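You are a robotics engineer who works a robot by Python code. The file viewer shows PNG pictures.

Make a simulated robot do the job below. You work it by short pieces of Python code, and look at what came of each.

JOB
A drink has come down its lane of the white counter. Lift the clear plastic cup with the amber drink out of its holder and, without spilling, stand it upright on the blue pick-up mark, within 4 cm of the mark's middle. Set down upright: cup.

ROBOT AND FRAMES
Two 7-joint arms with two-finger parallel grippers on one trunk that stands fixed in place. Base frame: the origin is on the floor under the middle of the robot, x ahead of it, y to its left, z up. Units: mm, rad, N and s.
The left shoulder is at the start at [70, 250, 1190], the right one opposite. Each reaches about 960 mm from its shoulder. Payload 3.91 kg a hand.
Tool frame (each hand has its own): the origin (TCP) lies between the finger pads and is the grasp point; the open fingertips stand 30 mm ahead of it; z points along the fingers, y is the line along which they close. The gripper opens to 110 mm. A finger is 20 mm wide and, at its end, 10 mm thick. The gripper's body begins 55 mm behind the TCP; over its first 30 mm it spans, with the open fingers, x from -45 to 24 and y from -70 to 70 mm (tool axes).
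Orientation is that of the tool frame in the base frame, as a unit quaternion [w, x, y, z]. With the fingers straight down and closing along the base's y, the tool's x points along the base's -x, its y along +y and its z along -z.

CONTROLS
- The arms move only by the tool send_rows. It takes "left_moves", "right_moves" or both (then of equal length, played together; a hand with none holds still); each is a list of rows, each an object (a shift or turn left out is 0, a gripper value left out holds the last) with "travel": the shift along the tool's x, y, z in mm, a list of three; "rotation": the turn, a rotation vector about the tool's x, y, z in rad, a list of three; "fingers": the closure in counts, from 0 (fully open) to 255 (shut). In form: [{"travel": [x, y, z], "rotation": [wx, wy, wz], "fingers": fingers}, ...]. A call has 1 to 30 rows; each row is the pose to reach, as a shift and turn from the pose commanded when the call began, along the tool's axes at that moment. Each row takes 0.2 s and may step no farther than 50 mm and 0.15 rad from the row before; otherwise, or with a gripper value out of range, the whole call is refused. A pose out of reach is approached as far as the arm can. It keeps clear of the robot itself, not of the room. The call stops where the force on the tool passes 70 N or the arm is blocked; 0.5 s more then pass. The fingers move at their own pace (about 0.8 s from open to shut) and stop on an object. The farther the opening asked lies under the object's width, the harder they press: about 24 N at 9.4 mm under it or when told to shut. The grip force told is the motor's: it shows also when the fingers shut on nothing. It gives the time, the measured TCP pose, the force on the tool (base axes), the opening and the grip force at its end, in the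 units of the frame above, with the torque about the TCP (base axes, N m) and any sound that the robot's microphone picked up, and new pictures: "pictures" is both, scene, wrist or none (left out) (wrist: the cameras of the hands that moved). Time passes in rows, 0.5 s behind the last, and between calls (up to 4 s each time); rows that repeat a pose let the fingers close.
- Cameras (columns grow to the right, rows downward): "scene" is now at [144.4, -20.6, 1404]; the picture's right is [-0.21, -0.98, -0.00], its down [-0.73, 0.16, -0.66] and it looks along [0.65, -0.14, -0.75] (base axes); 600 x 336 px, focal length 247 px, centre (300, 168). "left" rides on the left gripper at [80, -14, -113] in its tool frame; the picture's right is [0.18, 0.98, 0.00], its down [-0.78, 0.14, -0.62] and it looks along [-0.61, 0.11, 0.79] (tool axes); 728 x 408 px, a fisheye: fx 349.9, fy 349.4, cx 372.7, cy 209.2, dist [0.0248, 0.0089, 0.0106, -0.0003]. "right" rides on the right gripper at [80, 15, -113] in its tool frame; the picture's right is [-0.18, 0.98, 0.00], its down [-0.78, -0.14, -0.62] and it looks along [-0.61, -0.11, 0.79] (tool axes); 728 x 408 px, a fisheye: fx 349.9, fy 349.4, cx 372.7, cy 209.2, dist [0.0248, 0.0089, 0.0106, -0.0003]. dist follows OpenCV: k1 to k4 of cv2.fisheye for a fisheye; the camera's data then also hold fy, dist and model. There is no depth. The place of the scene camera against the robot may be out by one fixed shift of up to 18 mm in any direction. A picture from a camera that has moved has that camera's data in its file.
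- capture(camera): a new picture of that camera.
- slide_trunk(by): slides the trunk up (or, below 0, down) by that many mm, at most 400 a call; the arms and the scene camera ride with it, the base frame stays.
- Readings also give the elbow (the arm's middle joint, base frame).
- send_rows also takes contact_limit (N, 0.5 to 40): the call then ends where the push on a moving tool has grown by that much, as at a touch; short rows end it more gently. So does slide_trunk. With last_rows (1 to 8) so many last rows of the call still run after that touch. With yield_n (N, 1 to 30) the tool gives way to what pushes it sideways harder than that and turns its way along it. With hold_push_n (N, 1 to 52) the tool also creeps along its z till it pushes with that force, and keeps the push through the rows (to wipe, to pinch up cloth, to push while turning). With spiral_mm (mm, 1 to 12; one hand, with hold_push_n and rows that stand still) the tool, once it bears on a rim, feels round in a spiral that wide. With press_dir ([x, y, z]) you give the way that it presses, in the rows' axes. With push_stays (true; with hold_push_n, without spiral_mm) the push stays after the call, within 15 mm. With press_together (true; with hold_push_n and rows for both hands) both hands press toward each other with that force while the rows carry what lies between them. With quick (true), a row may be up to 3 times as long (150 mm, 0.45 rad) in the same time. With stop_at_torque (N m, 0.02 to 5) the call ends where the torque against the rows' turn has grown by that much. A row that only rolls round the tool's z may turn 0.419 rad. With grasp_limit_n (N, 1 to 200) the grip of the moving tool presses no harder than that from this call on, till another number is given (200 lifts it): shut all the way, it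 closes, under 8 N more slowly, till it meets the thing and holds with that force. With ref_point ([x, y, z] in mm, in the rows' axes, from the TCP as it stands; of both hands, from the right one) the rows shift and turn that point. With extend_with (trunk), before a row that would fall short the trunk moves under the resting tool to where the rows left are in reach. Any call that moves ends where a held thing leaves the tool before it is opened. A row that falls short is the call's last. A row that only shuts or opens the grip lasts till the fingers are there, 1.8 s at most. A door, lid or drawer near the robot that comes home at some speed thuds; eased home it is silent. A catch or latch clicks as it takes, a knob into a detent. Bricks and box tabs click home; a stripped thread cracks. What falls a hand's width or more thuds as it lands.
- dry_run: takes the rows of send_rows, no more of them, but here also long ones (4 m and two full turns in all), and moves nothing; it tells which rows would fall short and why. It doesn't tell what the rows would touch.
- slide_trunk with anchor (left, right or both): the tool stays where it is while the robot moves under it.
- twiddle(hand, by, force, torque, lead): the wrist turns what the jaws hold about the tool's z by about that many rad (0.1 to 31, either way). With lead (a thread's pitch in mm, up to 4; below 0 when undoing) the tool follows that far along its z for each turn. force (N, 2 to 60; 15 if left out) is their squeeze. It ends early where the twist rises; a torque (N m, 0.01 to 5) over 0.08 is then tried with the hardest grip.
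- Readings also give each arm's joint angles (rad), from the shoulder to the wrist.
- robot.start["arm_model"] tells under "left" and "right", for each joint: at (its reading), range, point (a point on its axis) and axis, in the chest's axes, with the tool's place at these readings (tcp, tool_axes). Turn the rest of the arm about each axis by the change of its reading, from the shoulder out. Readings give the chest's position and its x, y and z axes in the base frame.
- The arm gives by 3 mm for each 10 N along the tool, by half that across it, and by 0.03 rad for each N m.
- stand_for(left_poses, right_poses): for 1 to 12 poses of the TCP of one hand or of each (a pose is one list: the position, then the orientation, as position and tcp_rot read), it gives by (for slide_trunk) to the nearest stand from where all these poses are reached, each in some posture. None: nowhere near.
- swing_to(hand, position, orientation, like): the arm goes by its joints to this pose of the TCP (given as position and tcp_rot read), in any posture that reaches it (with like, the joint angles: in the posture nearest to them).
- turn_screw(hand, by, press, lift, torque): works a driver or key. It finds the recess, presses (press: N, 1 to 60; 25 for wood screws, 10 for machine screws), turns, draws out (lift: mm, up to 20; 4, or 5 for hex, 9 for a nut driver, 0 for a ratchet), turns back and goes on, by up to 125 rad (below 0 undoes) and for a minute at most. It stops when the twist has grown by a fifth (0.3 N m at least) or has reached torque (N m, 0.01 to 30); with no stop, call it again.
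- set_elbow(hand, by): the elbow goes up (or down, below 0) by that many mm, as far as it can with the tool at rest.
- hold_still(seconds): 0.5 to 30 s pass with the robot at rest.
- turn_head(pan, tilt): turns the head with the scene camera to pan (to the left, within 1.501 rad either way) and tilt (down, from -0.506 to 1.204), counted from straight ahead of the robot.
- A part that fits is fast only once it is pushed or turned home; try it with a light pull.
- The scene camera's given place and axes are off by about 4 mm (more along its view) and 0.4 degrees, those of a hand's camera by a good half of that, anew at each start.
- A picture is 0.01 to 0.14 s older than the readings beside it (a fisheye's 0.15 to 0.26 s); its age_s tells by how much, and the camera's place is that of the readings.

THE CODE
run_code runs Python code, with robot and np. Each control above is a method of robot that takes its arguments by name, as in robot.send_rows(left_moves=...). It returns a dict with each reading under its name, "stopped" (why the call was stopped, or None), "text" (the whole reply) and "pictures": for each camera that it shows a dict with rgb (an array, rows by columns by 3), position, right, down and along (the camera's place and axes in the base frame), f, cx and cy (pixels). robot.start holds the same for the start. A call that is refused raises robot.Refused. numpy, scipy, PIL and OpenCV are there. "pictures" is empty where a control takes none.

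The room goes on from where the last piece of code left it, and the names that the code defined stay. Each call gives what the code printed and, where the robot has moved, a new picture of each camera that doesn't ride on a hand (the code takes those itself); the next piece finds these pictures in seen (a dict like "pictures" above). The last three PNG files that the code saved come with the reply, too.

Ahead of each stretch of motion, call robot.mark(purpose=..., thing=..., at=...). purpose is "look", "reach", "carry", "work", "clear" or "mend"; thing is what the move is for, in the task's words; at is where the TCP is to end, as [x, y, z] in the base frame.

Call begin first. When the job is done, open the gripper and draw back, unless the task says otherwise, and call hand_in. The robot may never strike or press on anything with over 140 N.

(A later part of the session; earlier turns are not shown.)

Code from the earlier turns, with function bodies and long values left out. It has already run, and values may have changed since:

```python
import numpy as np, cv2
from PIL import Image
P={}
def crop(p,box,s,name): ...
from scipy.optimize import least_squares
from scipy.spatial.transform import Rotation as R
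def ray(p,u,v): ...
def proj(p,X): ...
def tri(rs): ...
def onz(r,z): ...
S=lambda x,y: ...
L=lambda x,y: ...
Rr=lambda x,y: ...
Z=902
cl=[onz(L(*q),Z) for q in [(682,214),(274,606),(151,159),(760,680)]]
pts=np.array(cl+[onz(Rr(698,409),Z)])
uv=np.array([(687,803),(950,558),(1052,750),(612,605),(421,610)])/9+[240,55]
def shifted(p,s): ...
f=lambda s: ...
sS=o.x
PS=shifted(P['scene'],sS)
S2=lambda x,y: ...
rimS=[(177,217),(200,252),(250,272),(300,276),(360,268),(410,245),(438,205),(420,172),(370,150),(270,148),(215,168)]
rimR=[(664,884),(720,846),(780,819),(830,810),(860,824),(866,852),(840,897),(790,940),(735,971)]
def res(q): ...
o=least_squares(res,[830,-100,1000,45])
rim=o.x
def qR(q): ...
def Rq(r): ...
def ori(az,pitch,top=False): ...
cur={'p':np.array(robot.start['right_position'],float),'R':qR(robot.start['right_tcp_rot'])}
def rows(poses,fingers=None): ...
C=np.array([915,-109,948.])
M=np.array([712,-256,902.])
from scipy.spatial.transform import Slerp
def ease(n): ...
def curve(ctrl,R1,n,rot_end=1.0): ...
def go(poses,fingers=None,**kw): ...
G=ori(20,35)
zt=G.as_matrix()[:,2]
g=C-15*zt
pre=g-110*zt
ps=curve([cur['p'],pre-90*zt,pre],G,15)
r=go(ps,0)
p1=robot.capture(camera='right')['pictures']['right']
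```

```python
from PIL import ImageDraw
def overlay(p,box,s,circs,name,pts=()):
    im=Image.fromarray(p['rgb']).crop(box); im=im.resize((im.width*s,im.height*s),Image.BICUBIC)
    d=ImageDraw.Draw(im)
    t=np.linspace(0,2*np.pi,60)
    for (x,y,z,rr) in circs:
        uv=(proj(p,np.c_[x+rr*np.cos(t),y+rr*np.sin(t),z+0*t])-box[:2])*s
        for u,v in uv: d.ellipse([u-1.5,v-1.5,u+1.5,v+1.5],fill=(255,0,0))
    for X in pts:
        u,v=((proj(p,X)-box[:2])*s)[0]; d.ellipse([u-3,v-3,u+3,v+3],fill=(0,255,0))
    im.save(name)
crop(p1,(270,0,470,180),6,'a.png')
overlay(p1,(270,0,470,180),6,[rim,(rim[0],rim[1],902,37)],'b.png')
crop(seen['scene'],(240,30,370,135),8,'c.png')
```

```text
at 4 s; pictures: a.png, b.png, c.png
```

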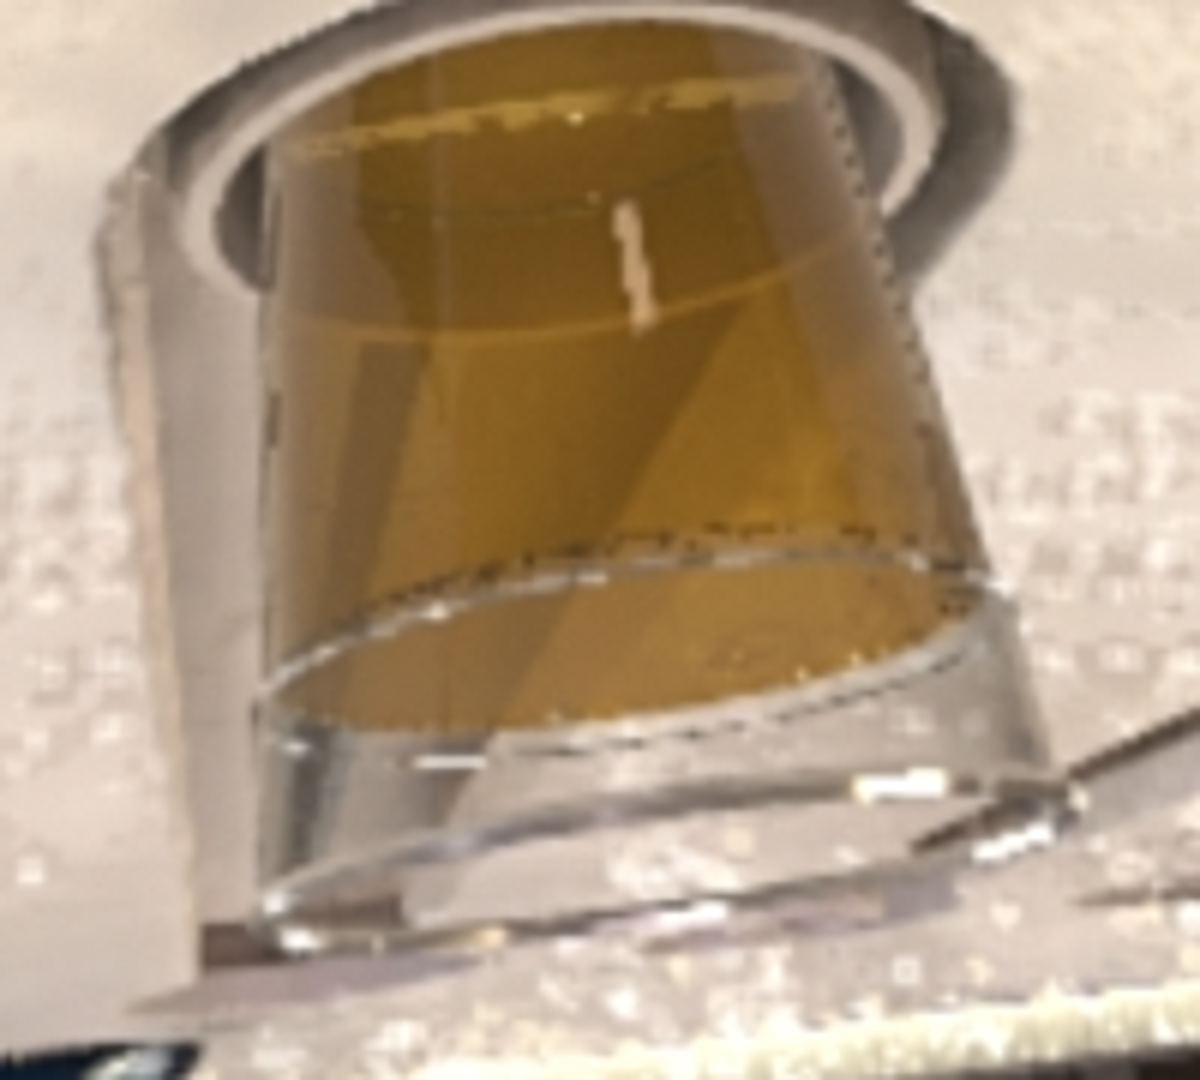

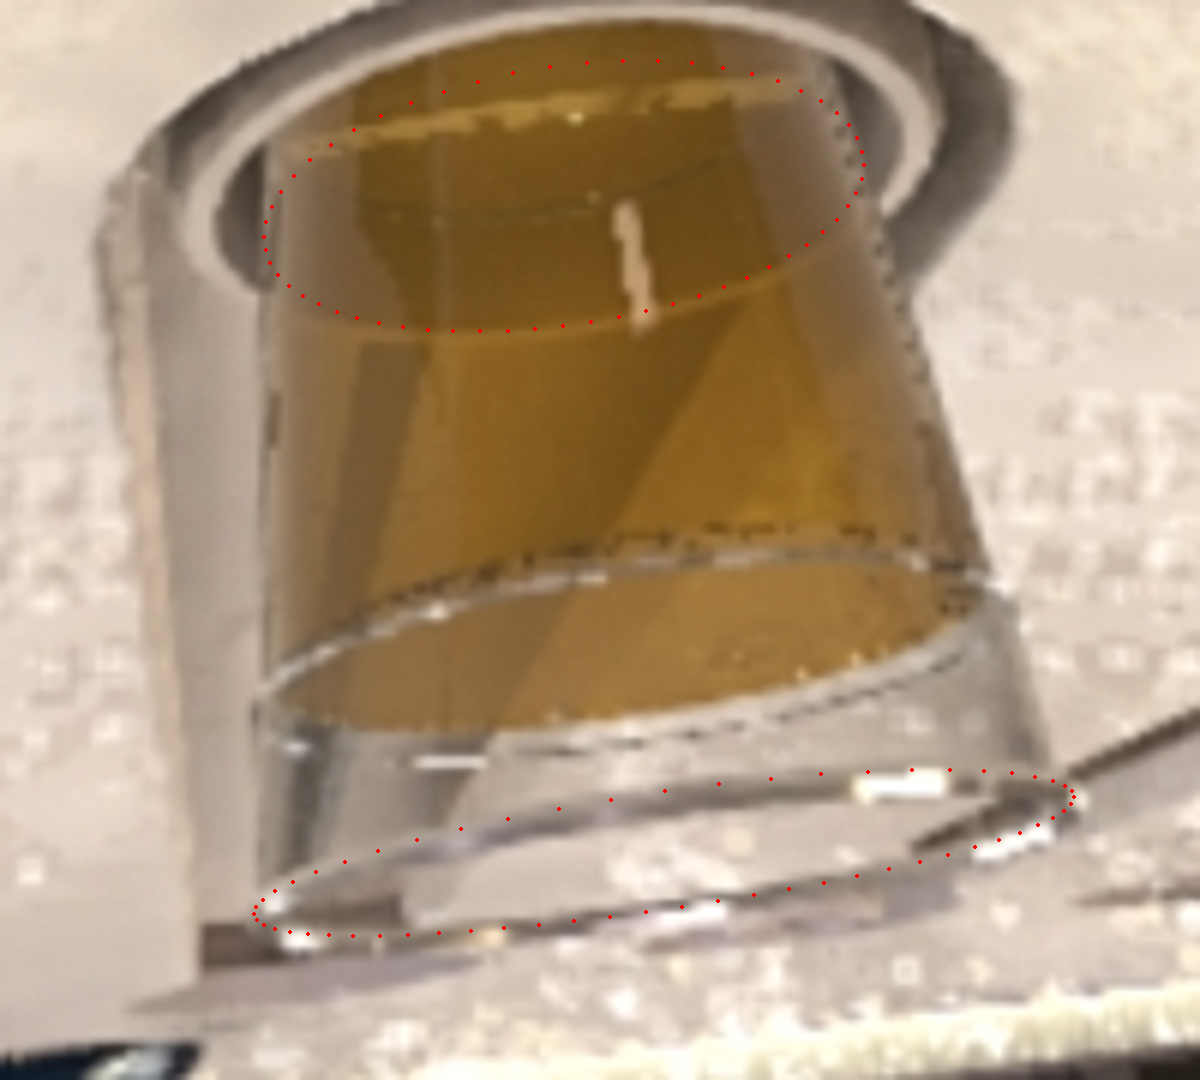

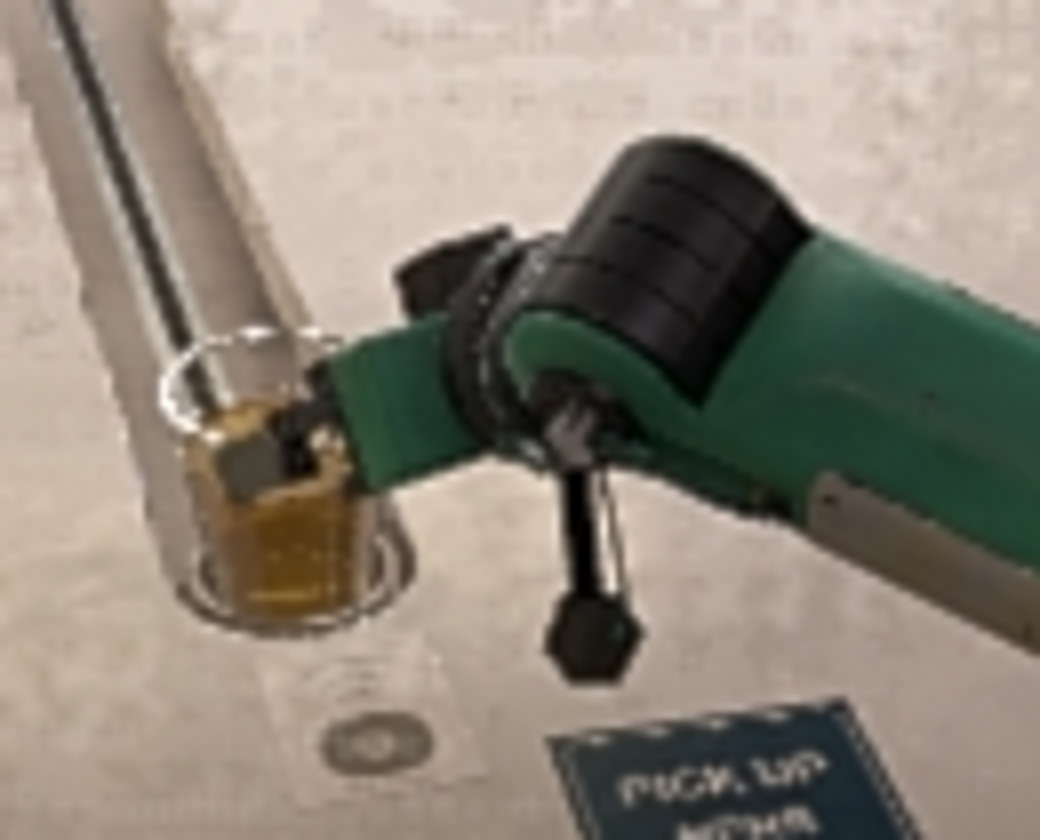

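```python
H=lambda x,y:ray(p1,270+x/6,y/6)
rimH=[(262,915),(300,940),(380,942),(490,937),(680,913),(850,880),(1010,845),(1080,800),(1030,783),(900,783),(700,800),(500,838),(350,875)]
def pixres(p,uv,c):
    t=np.linspace(0,2*np.pi,1500)
    q=proj(p,np.c_[c[0]+c[3]*np.cos(t),c[1]+c[3]*np.sin(t),c[2]+0*t])
    return np.array([np.min(np.linalg.norm(q-a,axis=1)) for a in uv])
uvH=np.array(rimH)/6+[270,0]; uvS=np.array(rimS)/9+[240,55]; uvR=np.array(rimR)/5+[480,130]
o=least_squares(lambda c:np.r_[pixres(p1,uvH,c),pixres(PS,uvS,c),pixres(P['right'],uvR,c)],rim,diff_step=1e-4);print(o.x,o.fun.round(1))
rim=o.x
def fitc(pts,z0,r0):
    uv=np.array(pts)/6+[270,0]
    o=least_squares(lambda c:pixres(p1,uv,[rim[0],rim[1],c[0],c[1]]),[z0,r0],diff_step=1e-4); return o.x.round(1),o.fun.round(1)
print('ridge',fitc([(258,700),(290,745),(450,762),(700,730),(900,675),(1005,595),(920,563),(590,578),(435,610)],962,44))
print('holder inner',fitc([(215,230),(240,170),(350,90),(500,35),(650,15),(800,45),(905,140),(880,210),(260,290),(480,335),(700,305)],895,42))
# far arc of bottom: for assumed radius
for rr in [26,28,30,32]:
    uv=np.array([(400,213),(500,213),(595,197),(720,165)])/6+[270,0]
    o=least_squares(lambda c:pixres(p1,uv,[rim[0],rim[1],c[0],rr]),[875],diff_step=1e-4); print(rr,o.x,o.fun.round(1))
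```

```text
[ 911.79059654 -109.28058956  986.88971762   47.03793283] [0.4 0.1 0.2 0.  0.3 0.9 0.2 0.2 0.2 0.4 0.3 0.9 0.4 0.7 0.3 0.1 0.1 0.2
 0.4 0.1 0.4 0.4 0.5 0.5 0.1 0.  0.2 0.4 0.1 0.1 0.2 0.6 0.9]
ridge (array([963. ,  43.7]), array([1.5, 0.7, 0.5, 0.7, 1.6, 1. , 0.5, 0.7, 0.1]))
holder inner (array([902.,  42.]), array([1.1, 0.4, 0.4, 0.2, 0.8, 0.9, 1.3, 0.1, 0. , 0.2, 0.4]))
26 [891.33375604] [1.8 0.7 1.7 0.8]
28 [890.15081631] [1.5 0.5 1.5 0.6]
30 [889.00069757] [1.3 0.4 1.3 0.4]
32 [887.88243774] [1.1 0.2 1.1 0.3]
at 4 s; pictures: none, as the robot has not moved
```

```python
C=np.array([912,-109.3,948.]); g=C-16*zt
cur['p']=np.array(r['right_position'],float)
ps=curve([cur['p'],g],G,7)
robot.mark(purpose='reach',thing='clear plastic cup with the amber drink',at=[float(v) for v in g])
r=go(ps,0)
if r['stopped'] is None and np.linalg.norm(r['right_ft_force'])<2.5:
    r=go([(cur['p'],G)],255,grasp_limit_n=12)
p2=robot.capture(camera='right')['pictures']['right']
crop(p2,(0,0,728,408),2,'a.png')
s2=robot.capture(camera='scene')['pictures']['scene']
crop(s2,(240,30,370,135),8,'c.png')
```

```text
time: 6.1
left_position: [490.9, 102.9, 1201.2]
left_tcp_rot: [-0.001, -0.001, 1.0, 0.001]
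left_ft_force: [0.6, -0.1, 0.8]
left_moment: [-0.02, 0.02, 0.0]
left_finger_gap: 109.7
left_gripper_force: 0.1
left_joint angles: [1.77, 0.553, -1.257, 1.89, 1.876, -1.906, 1.417]
left_elbow: [412.6, 444.3, 1264.3]
right_position: [900.4, -114.6, 956.9]
right_tcp_rot: [0.456, -0.155, 0.873, 0.078]
right_ft_force: [0.5, -0.5, 0.5]
right_moment: [-0.04, -0.02, 0.01]
right_finger_gap: 109.8
right_gripper_force: 0.2
right_joint angles: [1.225, 0.335, -1.204, 1.007, -2.323, 0.677, -2.724]
right_elbow: [433.4, -364.9, 1066.2]
right joints allow a turn about the tool's z of: [6.283, -1.222]
trunk travel left (down, up): [-625.0, 315.0]
chest position: [5.3, -0.9, 1191.3]
chest axes: [[1.0, 0.0, -0.0047], [0.0, 1.0, -0.0001], [0.0047, 0.0001, 1.0]]
head pan, tilt: [-0.209, 0.845]
time: 8.0
left_position: [491.1, 102.8, 1201.1]
left_tcp_rot: [-0.001, -0.001, 1.0, 0.0]
left_ft_force: [0.1, 0.4, 0.1]
left_mean force: [-0.04, -0.17, -0.08]
left_moment: [0.02, -0.01, 0.03]
left_finger_gap: 109.7
left_gripper_force: 0.1
left_joint angles: [1.77, 0.552, -1.257, 1.89, 1.876, -1.906, 1.417]
left_elbow: [412.6, 444.3, 1264.3]
right_position: [900.7, -114.9, 957.1]
right_tcp_rot: [0.456, -0.155, 0.873, 0.078]
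right_ft_force: [2.0, -0.7, 0.3]
right_mean force: [0.02, 0.18, 0.02]
right_moment: [0.04, 0.01, -0.03]
right_finger_gap: 83.8
right_gripper_force: 10.7
right_joint angles: [1.227, 0.335, -1.206, 1.007, -2.321, 0.677, -2.724]
right_elbow: [433.4, -364.9, 1066.2]
right joints allow a turn about the tool's z of: [6.283, -1.222]
trunk travel left (down, up): [-625.0, 315.0]
chest position: [5.5, -0.9, 1191.3]
chest axes: [[1.0, -0.0001, -0.0048], [0.0001, 1.0, -0.0001], [0.0048, 0.0001, 1.0]]
head pan, tilt: [-0.209, 0.845]
at 8 s; pictures: scene, a.png, c.png
```

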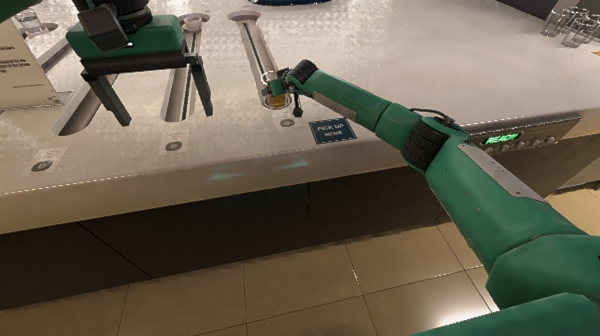

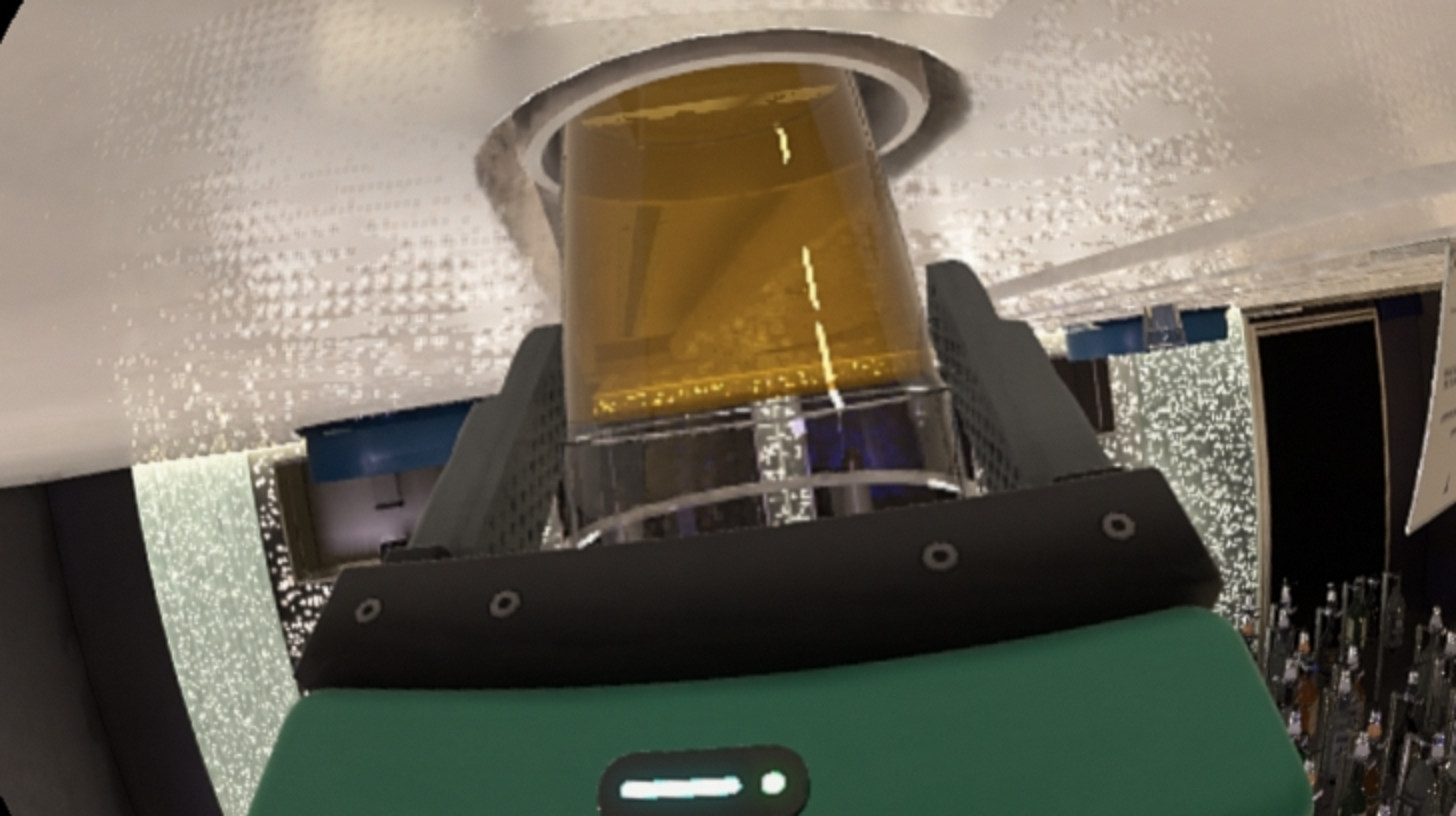

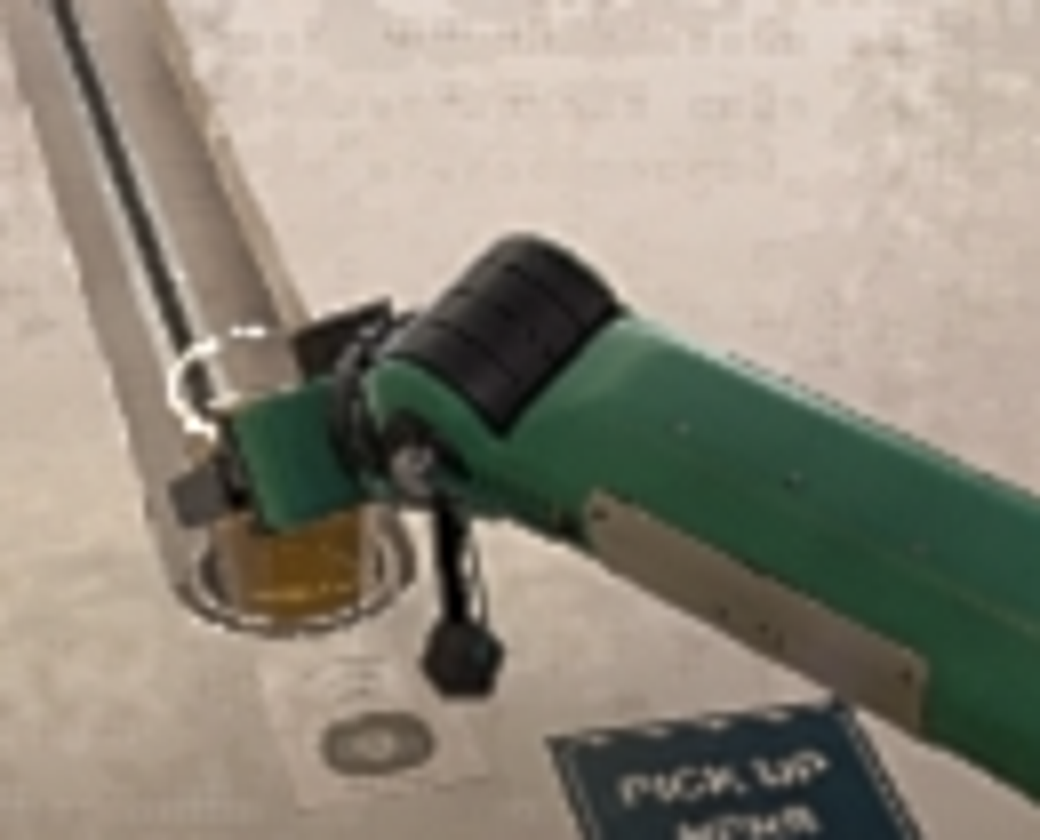

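```python
gp=cur['p'].copy()
top=gp+[0,0,80]
robot.mark(purpose='carry',thing='clear plastic cup with the amber drink',at=[float(v) for v in np.r_[gp[:2]+M[:2]-C[:2],gp[2]+40]])
r=go(curve([gp,top],G,9))
p3=robot.capture(camera='right')['pictures']['right']
crop(p3,(0,0,728,408),2,'a.png')
s3=robot.capture(camera='scene')['pictures']['scene']
crop(s3,(240,20,370,125),8,'c.png')
l3=robot.capture(camera='left')['pictures']['left']
crop(l3,(0,0,728,408),2,'b.png')
```

```text
time: 10.6
left_position: [491.0, 102.8, 1201.2]
left_tcp_rot: [-0.001, -0.001, 1.0, 0.0]
left_ft_force: [0.3, 0.2, 0.2]
left_moment: [0.01, 0.03, 0.04]
left_finger_gap: 109.7
left_gripper_force: 0.0
left_joint angles: [1.772, 0.552, -1.255, 1.888, 1.878, -1.908, 1.415]
left_elbow: [411.4, 444.2, 1266.0]
right_position: [900.5, -116.4, 1037.7]
right_tcp_rot: [0.453, -0.157, 0.874, 0.079]
right_ft_force: [-0.2, -0.6, 0.6]
right_moment: [-0.01, -0.01, -0.02]
right_finger_gap: 57.0
right_gripper_force: 0.0
right_joint angles: [1.323, 0.354, -1.173, 1.061, -2.25, 0.805, -2.754]
right_elbow: [443.9, -370.4, 1103.6]
right joints allow a turn about the tool's z of: [6.283, -0.349]
trunk travel left (down, up): [-624.0, 316.0]
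chest position: [4.7, 0.2, 1188.9]
chest axes: [[1.0, 0.0, -0.0047], [0.0, 1.0, -0.0001], [0.0047, 0.0001, 1.0]]
head pan, tilt: [-0.209, 0.845]
stopped in row 9 (right hand): the held thing left the tool; the commanded pose is now the measured one
at 13 s; pictures: scene, a.png, c.png, b.png
```

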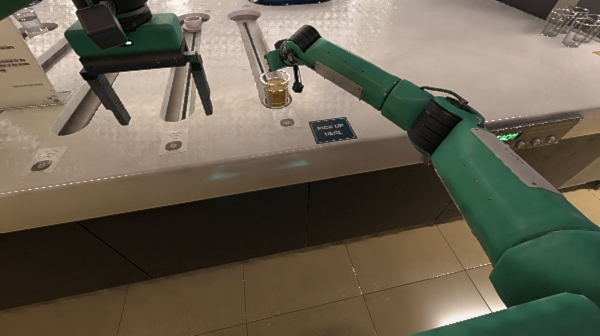

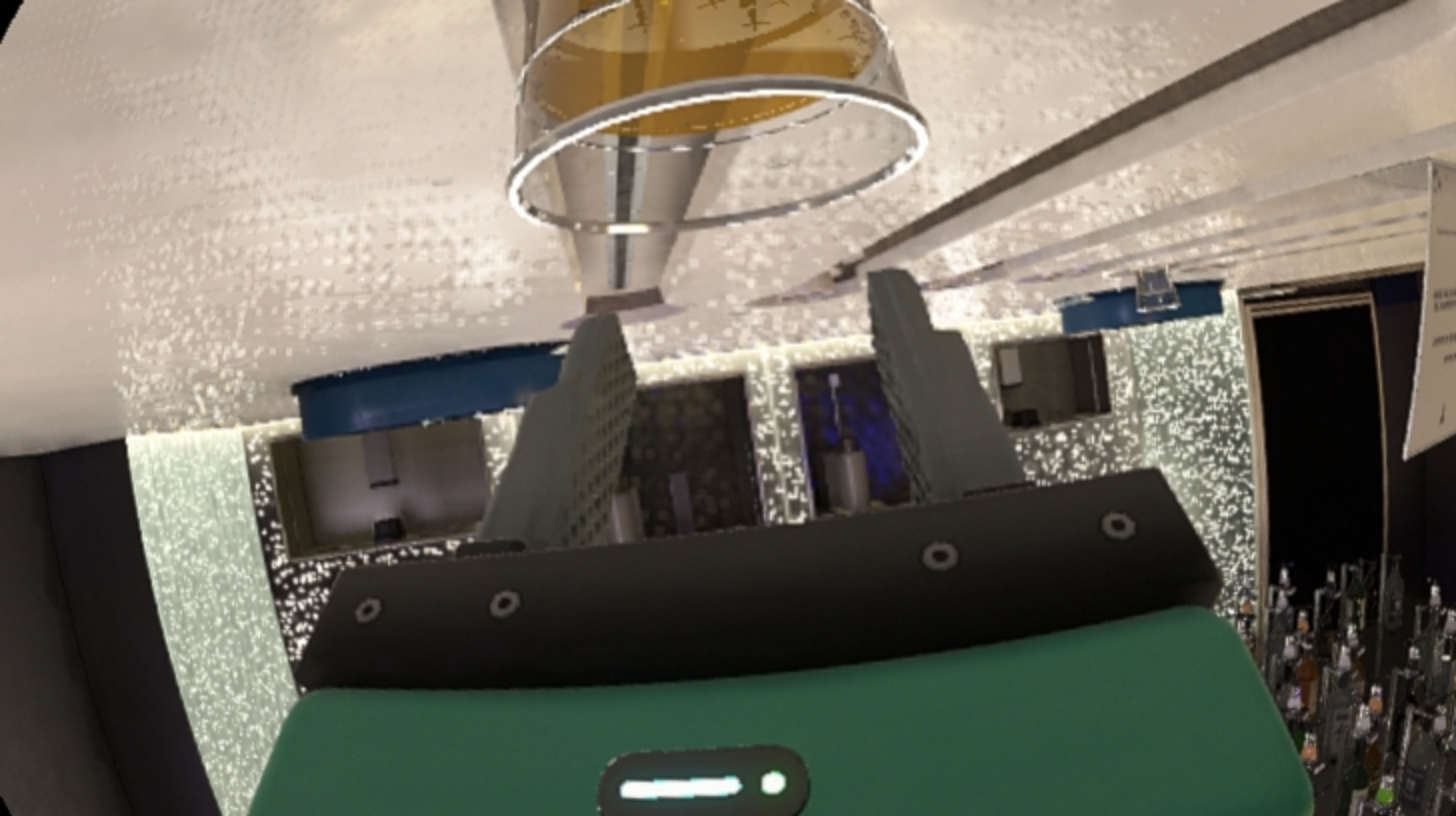

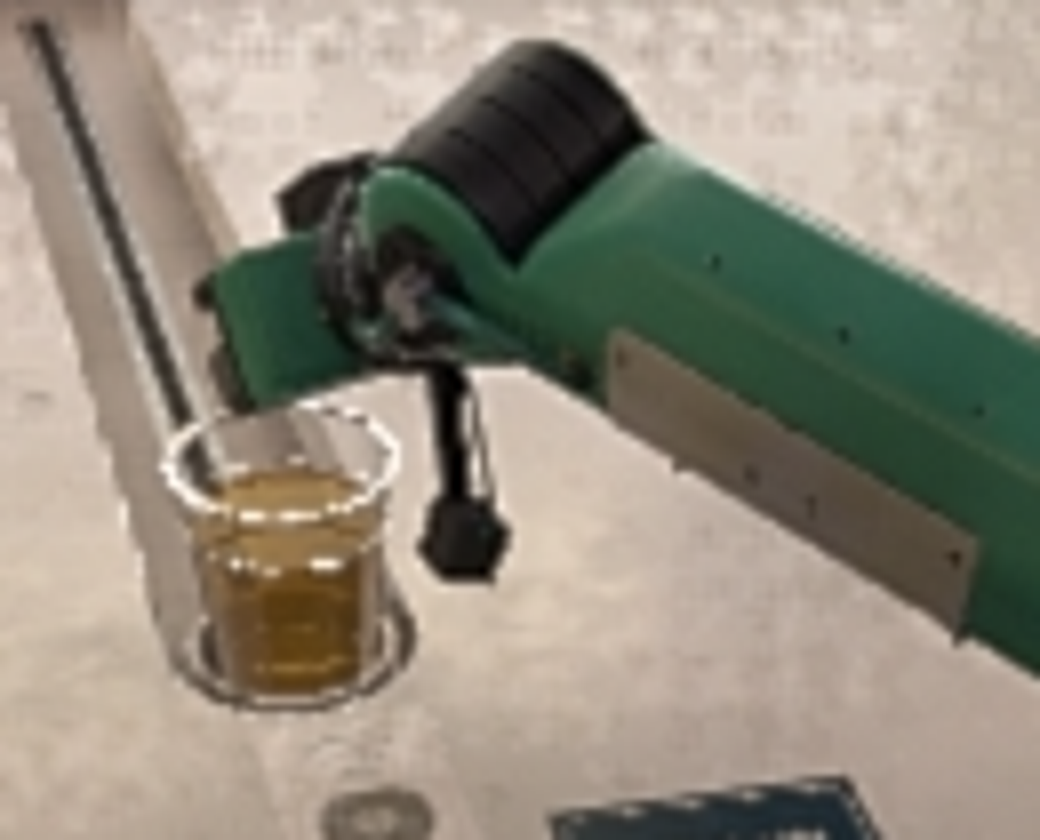

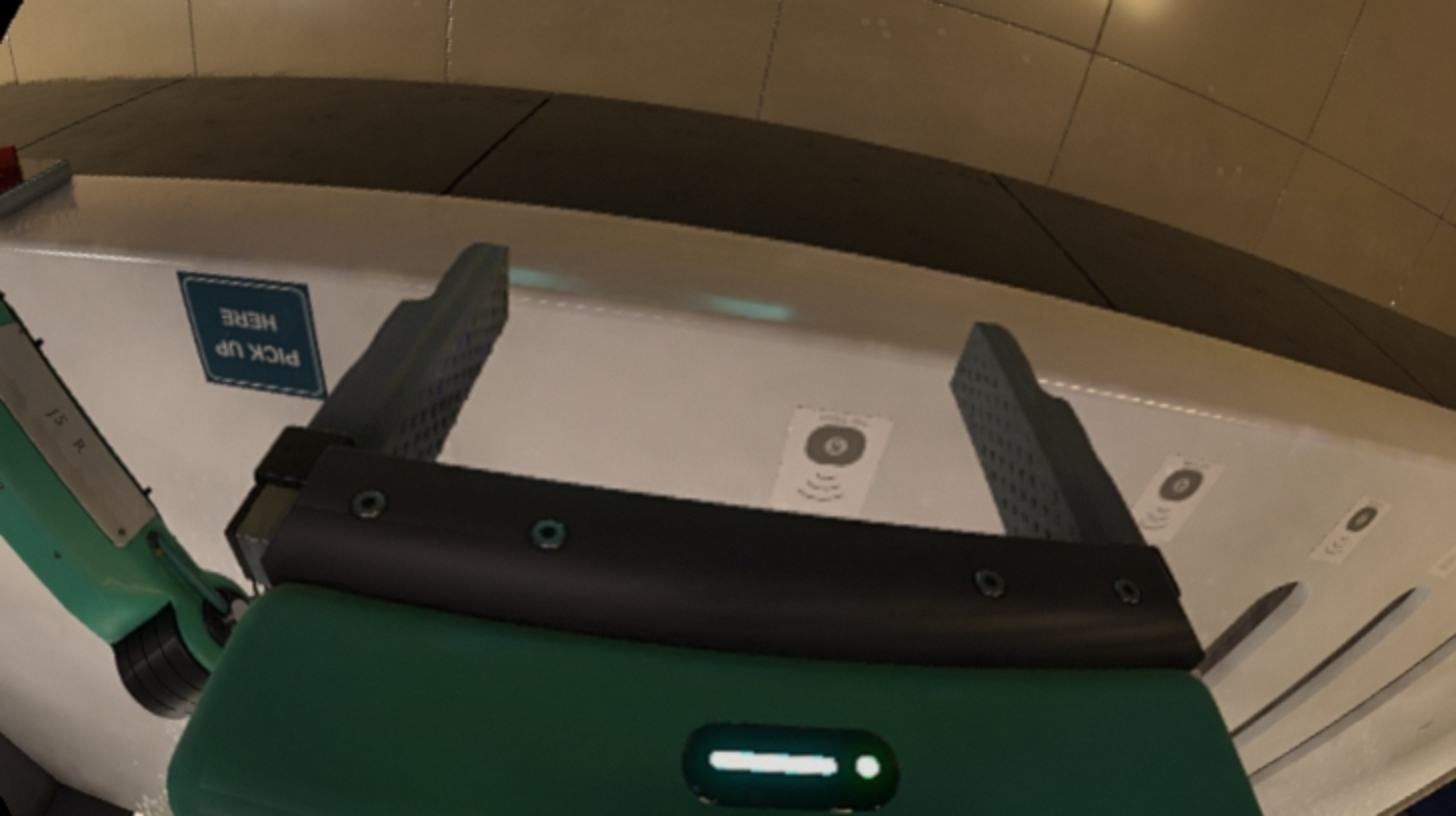

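```python
overlay(p3,(230,0,490,140),5,[rim,(rim[0],rim[1],963,43.7)],'a.png')
crop(p2,(220,0,500,130),5,'b.png')
im0=Image.fromarray(P['scene']['rgb']).crop((245,60,305,125)).resize((720,780),Image.BICUBIC)
im1=Image.fromarray(s3['rgb']).crop((245,60,305,125)).resize((720,780),Image.BICUBIC)
w=Image.new('RGB',(1440,780)); w.paste(im0,(0,0)); w.paste(im1,(720,0)); w.save('c.png')
print({k:v for k,v in s3.items() if k!='rgb'})
print({k:v for k,v in r.items() if k not in('pictures','text')})
```

```text
{'position': array([ 145.8,  -19. , 1403.2]), 'right': array([-0.2087, -0.978 ,  0.001 ]), 'down': array([-0.7348,  0.1561, -0.6601]), 'along': array([ 0.6454, -0.1385, -0.7512]), 'f': 247.0, 'cx': 300.0, 'cy': 168.0, 'age_s': 0.043}
{'stopped': 'stopped in row 9 (right hand): the held thing left the tool; the commanded pose is now the measured one', 'time': 10.6, 'left_position': [491.0, 102.8, 1201.2], 'left_tcp_rot': [-0.001, -0.001, 1.0, 0.0], 'left_ft_force': [0.3, 0.2, 0.2], 'left_moment': [0.01, 0.03, 0.04], 'left_finger_gap': 109.7, 'left_gripper_force': 0.0, 'left_joint angles': [1.772, 0.552, -1.255, 1.888, 1.878, -1.908, 1.415], 'left_elbow': [411.4, 444.2, 1266.0], 'right_position': [900.5, -116.4, 1037.7], 'right_tcp_rot': [0.453, -0.157, 0.874, 0.079], 'right_ft_force': [-0.2, -0.6, 0.6], 'right_moment': [-0.01, -0.01, -0.02], 'right_finger_gap': 57.0, 'right_gripper_force': 0.0, 'right_joint angles': [1.323, 0.354, -1.173, 1.061, -2.25, 0.805, -2.754], 'right_elbow': [443.9, -370.4, 1103.6], "right joints allow a turn about the tool's z of": [6.283, -0.349], 'trunk travel left (down, up)': [-624.0, 316.0], 'chest position': [4.7, 0.2, 1188.9], 'chest axes': [[1.0, 0.0, -0.0047], [0.0, 1.0, -0.0001], [0.0047, 0.0001, 1.0]], 'head pan, tilt': [-0.209, 0.845],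 'stopped in row 9 (right hand)': 'the held thing left the tool; the commanded pose is now the measured one'}
at 13 s; pictures: a.png, b.png, c.png
```

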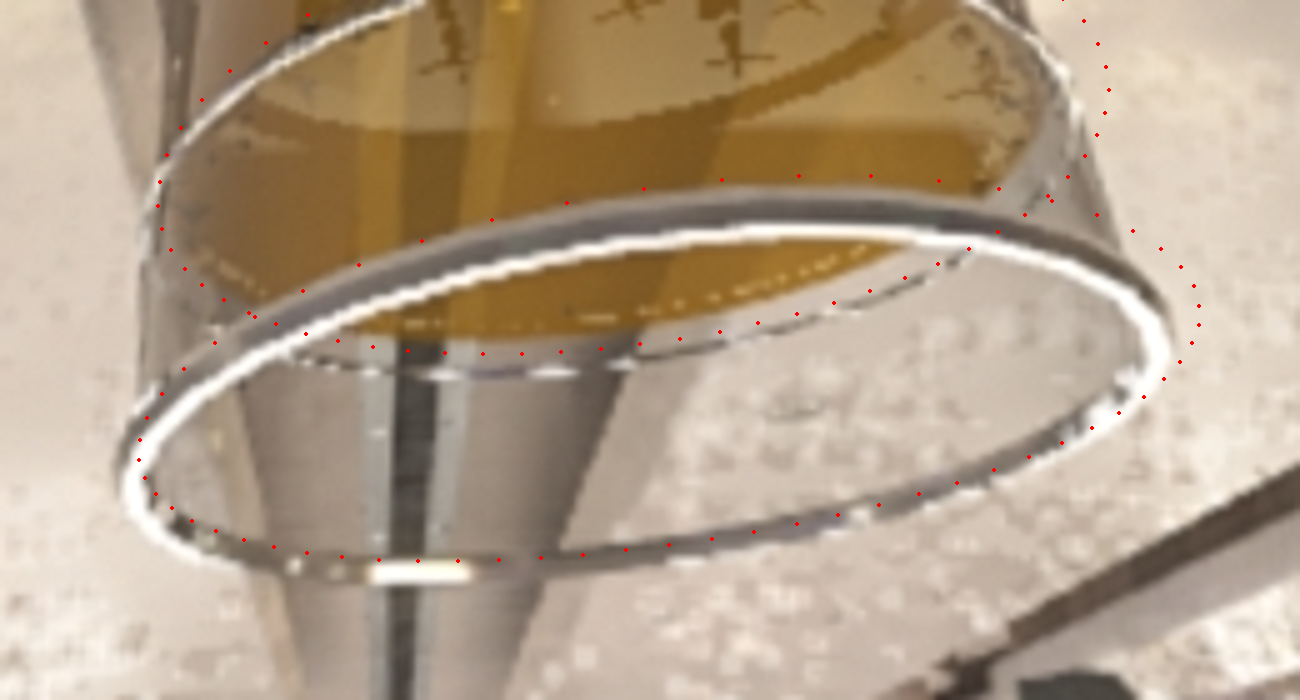

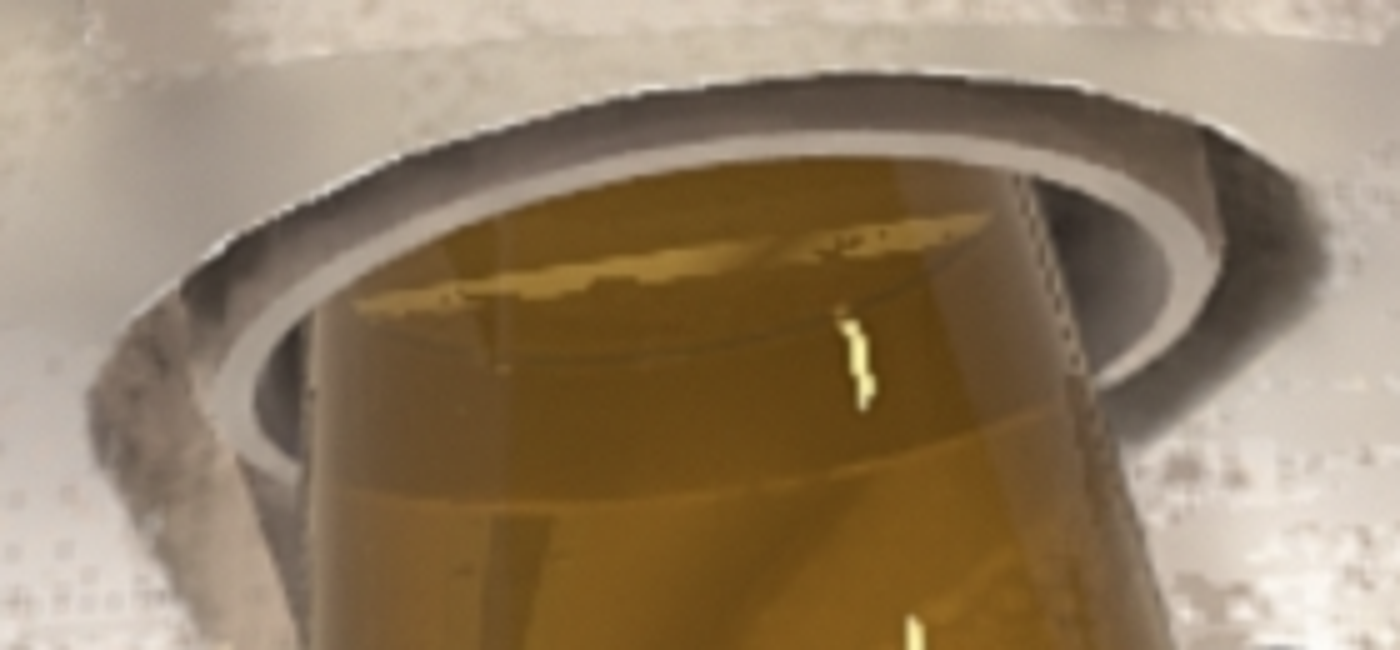

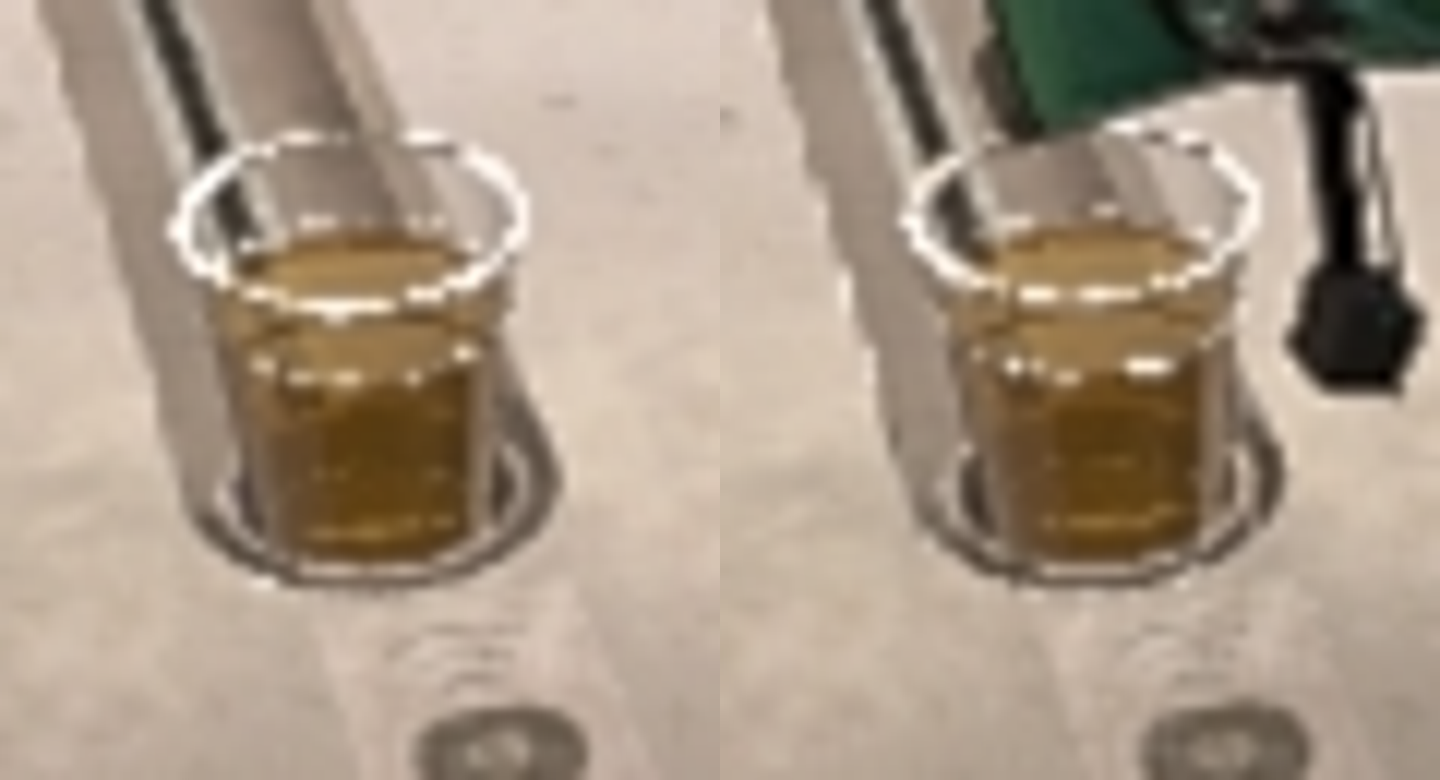

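```python
uv3=np.array([(128,480),(170,535),(300,570),(420,573),(680,556),(860,514),(1100,412),(1160,350),(1130,285),(1000,225),(800,208),(600,226),(400,285),(220,375)])/5+[230,0]
o=least_squares(lambda c:np.r_[pixres(p3,uv3,c),(c[3]-47.0)*2],rim,diff_step=1e-4);print(o.x,o.fun.round(1))
rim3=o.x
Rm=qR(r['right_tcp_rot']); pm=np.array(r['right_position'])
print('cup in tool now',Rm.inv().apply(rim3[:3]-pm))
# gripped picture: silhouette
R2=qR([0.456,-0.155,0.873,0.078]); pm2=np.array([900.7,-114.9,957.1])
for a,b in [((563,150),(862,105)),((562,250),(898,210)),((565,350),(930,330))]:
    o1,d1=ray(p2,a[0]/2,a[1]/2); _,d2=ray(p2,b[0]/2,b[1]/2)
    h1=d1[:2]/np.linalg.norm(d1[:2]); h2=d2[:2]/np.linalg.norm(d2[:2]); m=(h1+h2)/np.linalg.norm(h1+h2)
    D=np.linalg.norm(rim[:2]-o1[:2]); X=np.r_[o1[:2]+m*D,950]
    print(X.round(1),R2.inv().apply(X-pm2).round(1),'r',D*np.sin(np.arccos(h1@h2)/2),'z',o1[2]+D*d1[2]/np.linalg.norm(d1[:2]),o1[2]+D*d2[2]/np.linalg.norm(d2[:2]))
p3b=robot.capture(camera='right')['pictures']['right']
crop(p3b,(0,0,728,408),2,'a.png')
s3b=robot.capture(camera='scene')['pictures']['scene']
crop(s3b,(150,0,450,168),5,'b.png')
```

```text
[ 917.21697614 -110.35255707  986.9371069    47.00631943] [0.8 0.7 0.3 0.4 0.4 0.7 1.5 0.3 0.1 1.2 0.8 0.6 1.4 2.3 0. ]
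cup in tool now [31.19800342  0.10010831 43.81295167]
[ 912.6 -112.1  950. ] [-1.1 -1.4 14. ] r 33.946492788268785 z 897.2196617257387 896.7687753229139
[ 912.4 -111.6  950. ] [-1.1 -0.9 14. ] r 36.96458291909692 z 920.5622562609448 922.4251473092064
[ 912.3 -111.3  950. ] [-1.1 -0.5 14. ] r 39.287717423420084 z 942.6272341548473 949.5262968625966
at 13 s; pictures: a.png, b.png
```

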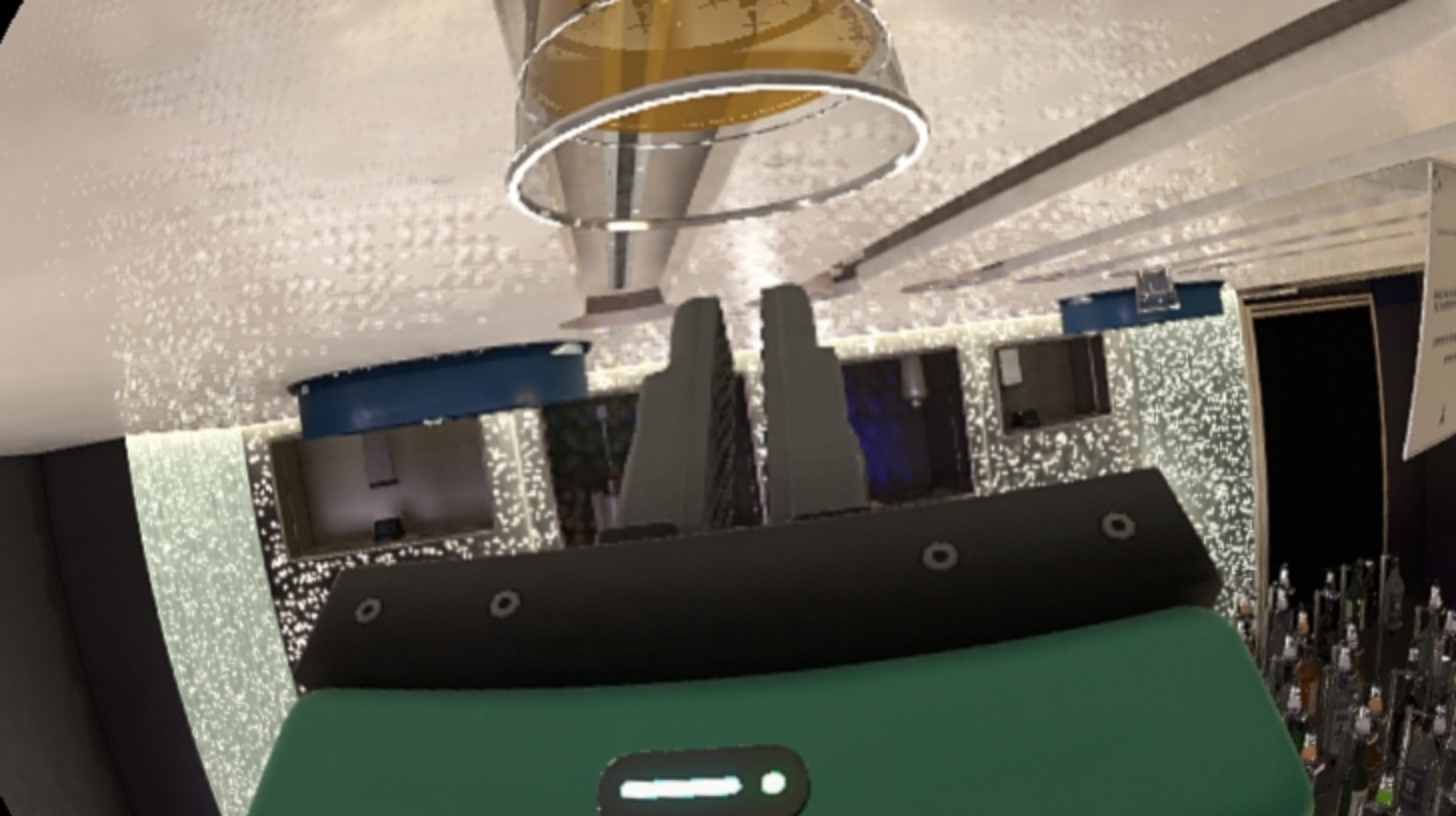

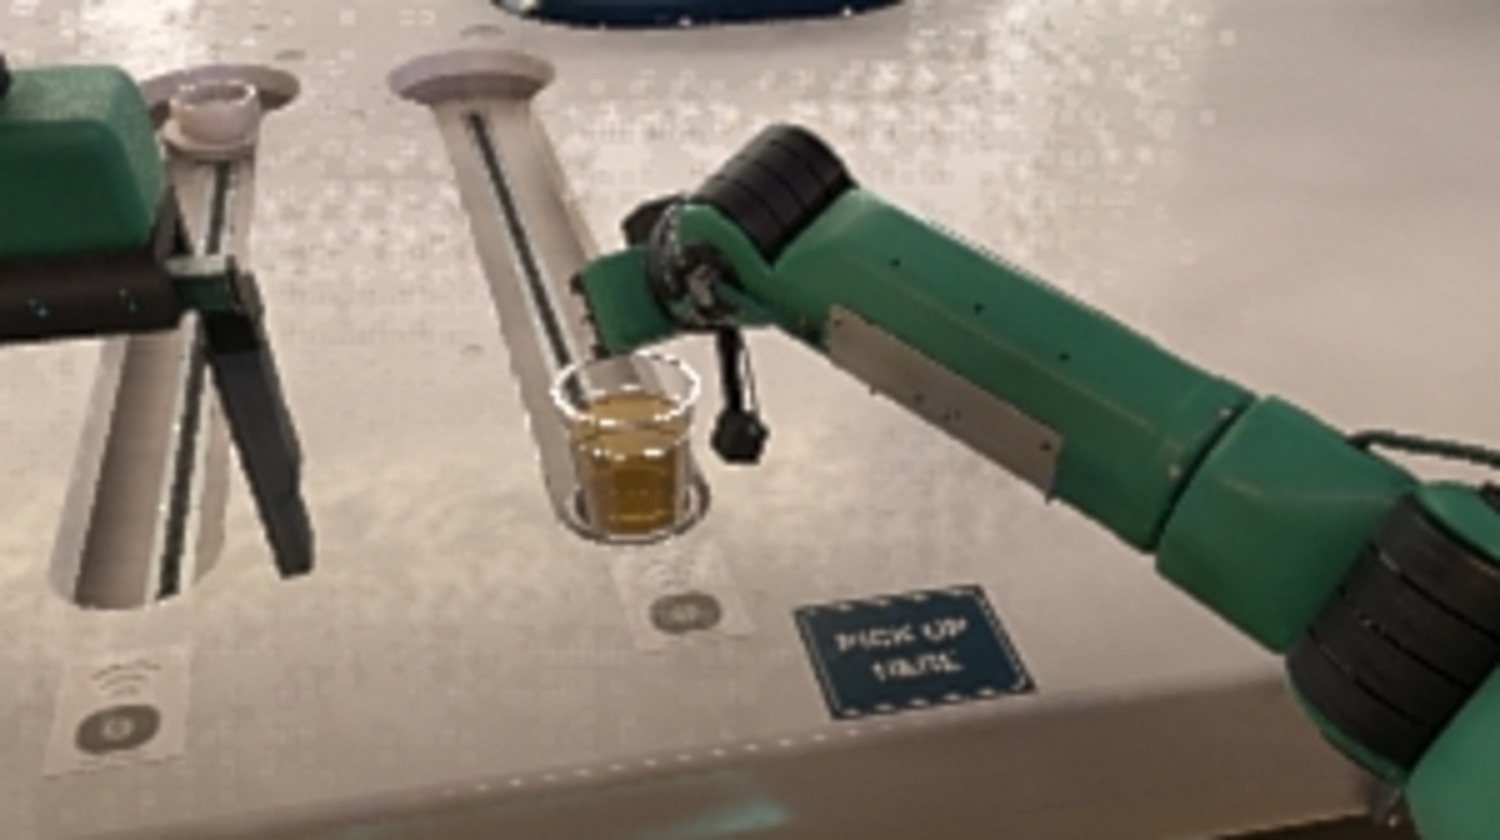

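```python
crop(p3b,(230,0,490,140),5,'a.png')
g_=cv2.cvtColor(p3b['rgb'],cv2.COLOR_RGB2GRAY).astype(np.float32); h_=cv2.cvtColor(p3['rgb'],cv2.COLOR_RGB2GRAY).astype(np.float32)
for nm,b in [('rimL',(245,70,290,120)),('rimR',(430,35,475,95)),('near',(320,30,420,55)),('bg',(600,140,700,260))]:
    T=h_[b[1]:b[3],b[0]:b[2]]; W=g_[b[1]-6:b[3]+6,b[0]-6:b[2]+6]
    m=cv2.matchTemplate(cv2.resize(W,None,fx=4,fy=4,interpolation=cv2.INTER_CUBIC),cv2.resize(T,None,fx=4,fy=4,interpolation=cv2.INTER_CUBIC),cv2.TM_CCOEFF_NORMED)
    j=np.unravel_index(m.argmax(),m.shape); print(nm,j[1]/4-6,j[0]/4-6,m.max())
print(p3['position'],p3b['position'],p3['along'],p3b['along'])
overlay(p3b,(230,0,490,140),5,[rim3,(914,-110.7,986.5,47)],'b.png')
```

```text
rimL -0.25 -2.25 0.9510814
rimR 0.5 -2.25 0.9473789
near -0.75 -2.75 0.9668028
bg 0.0 0.25 0.9847525
[ 765.5 -150.2 1037.6] [ 765.  -150.  1037.4] [0.9696 0.2413 0.0389] [0.9696 0.2416 0.0377]
at 13 s; pictures: a.png, b.png
```

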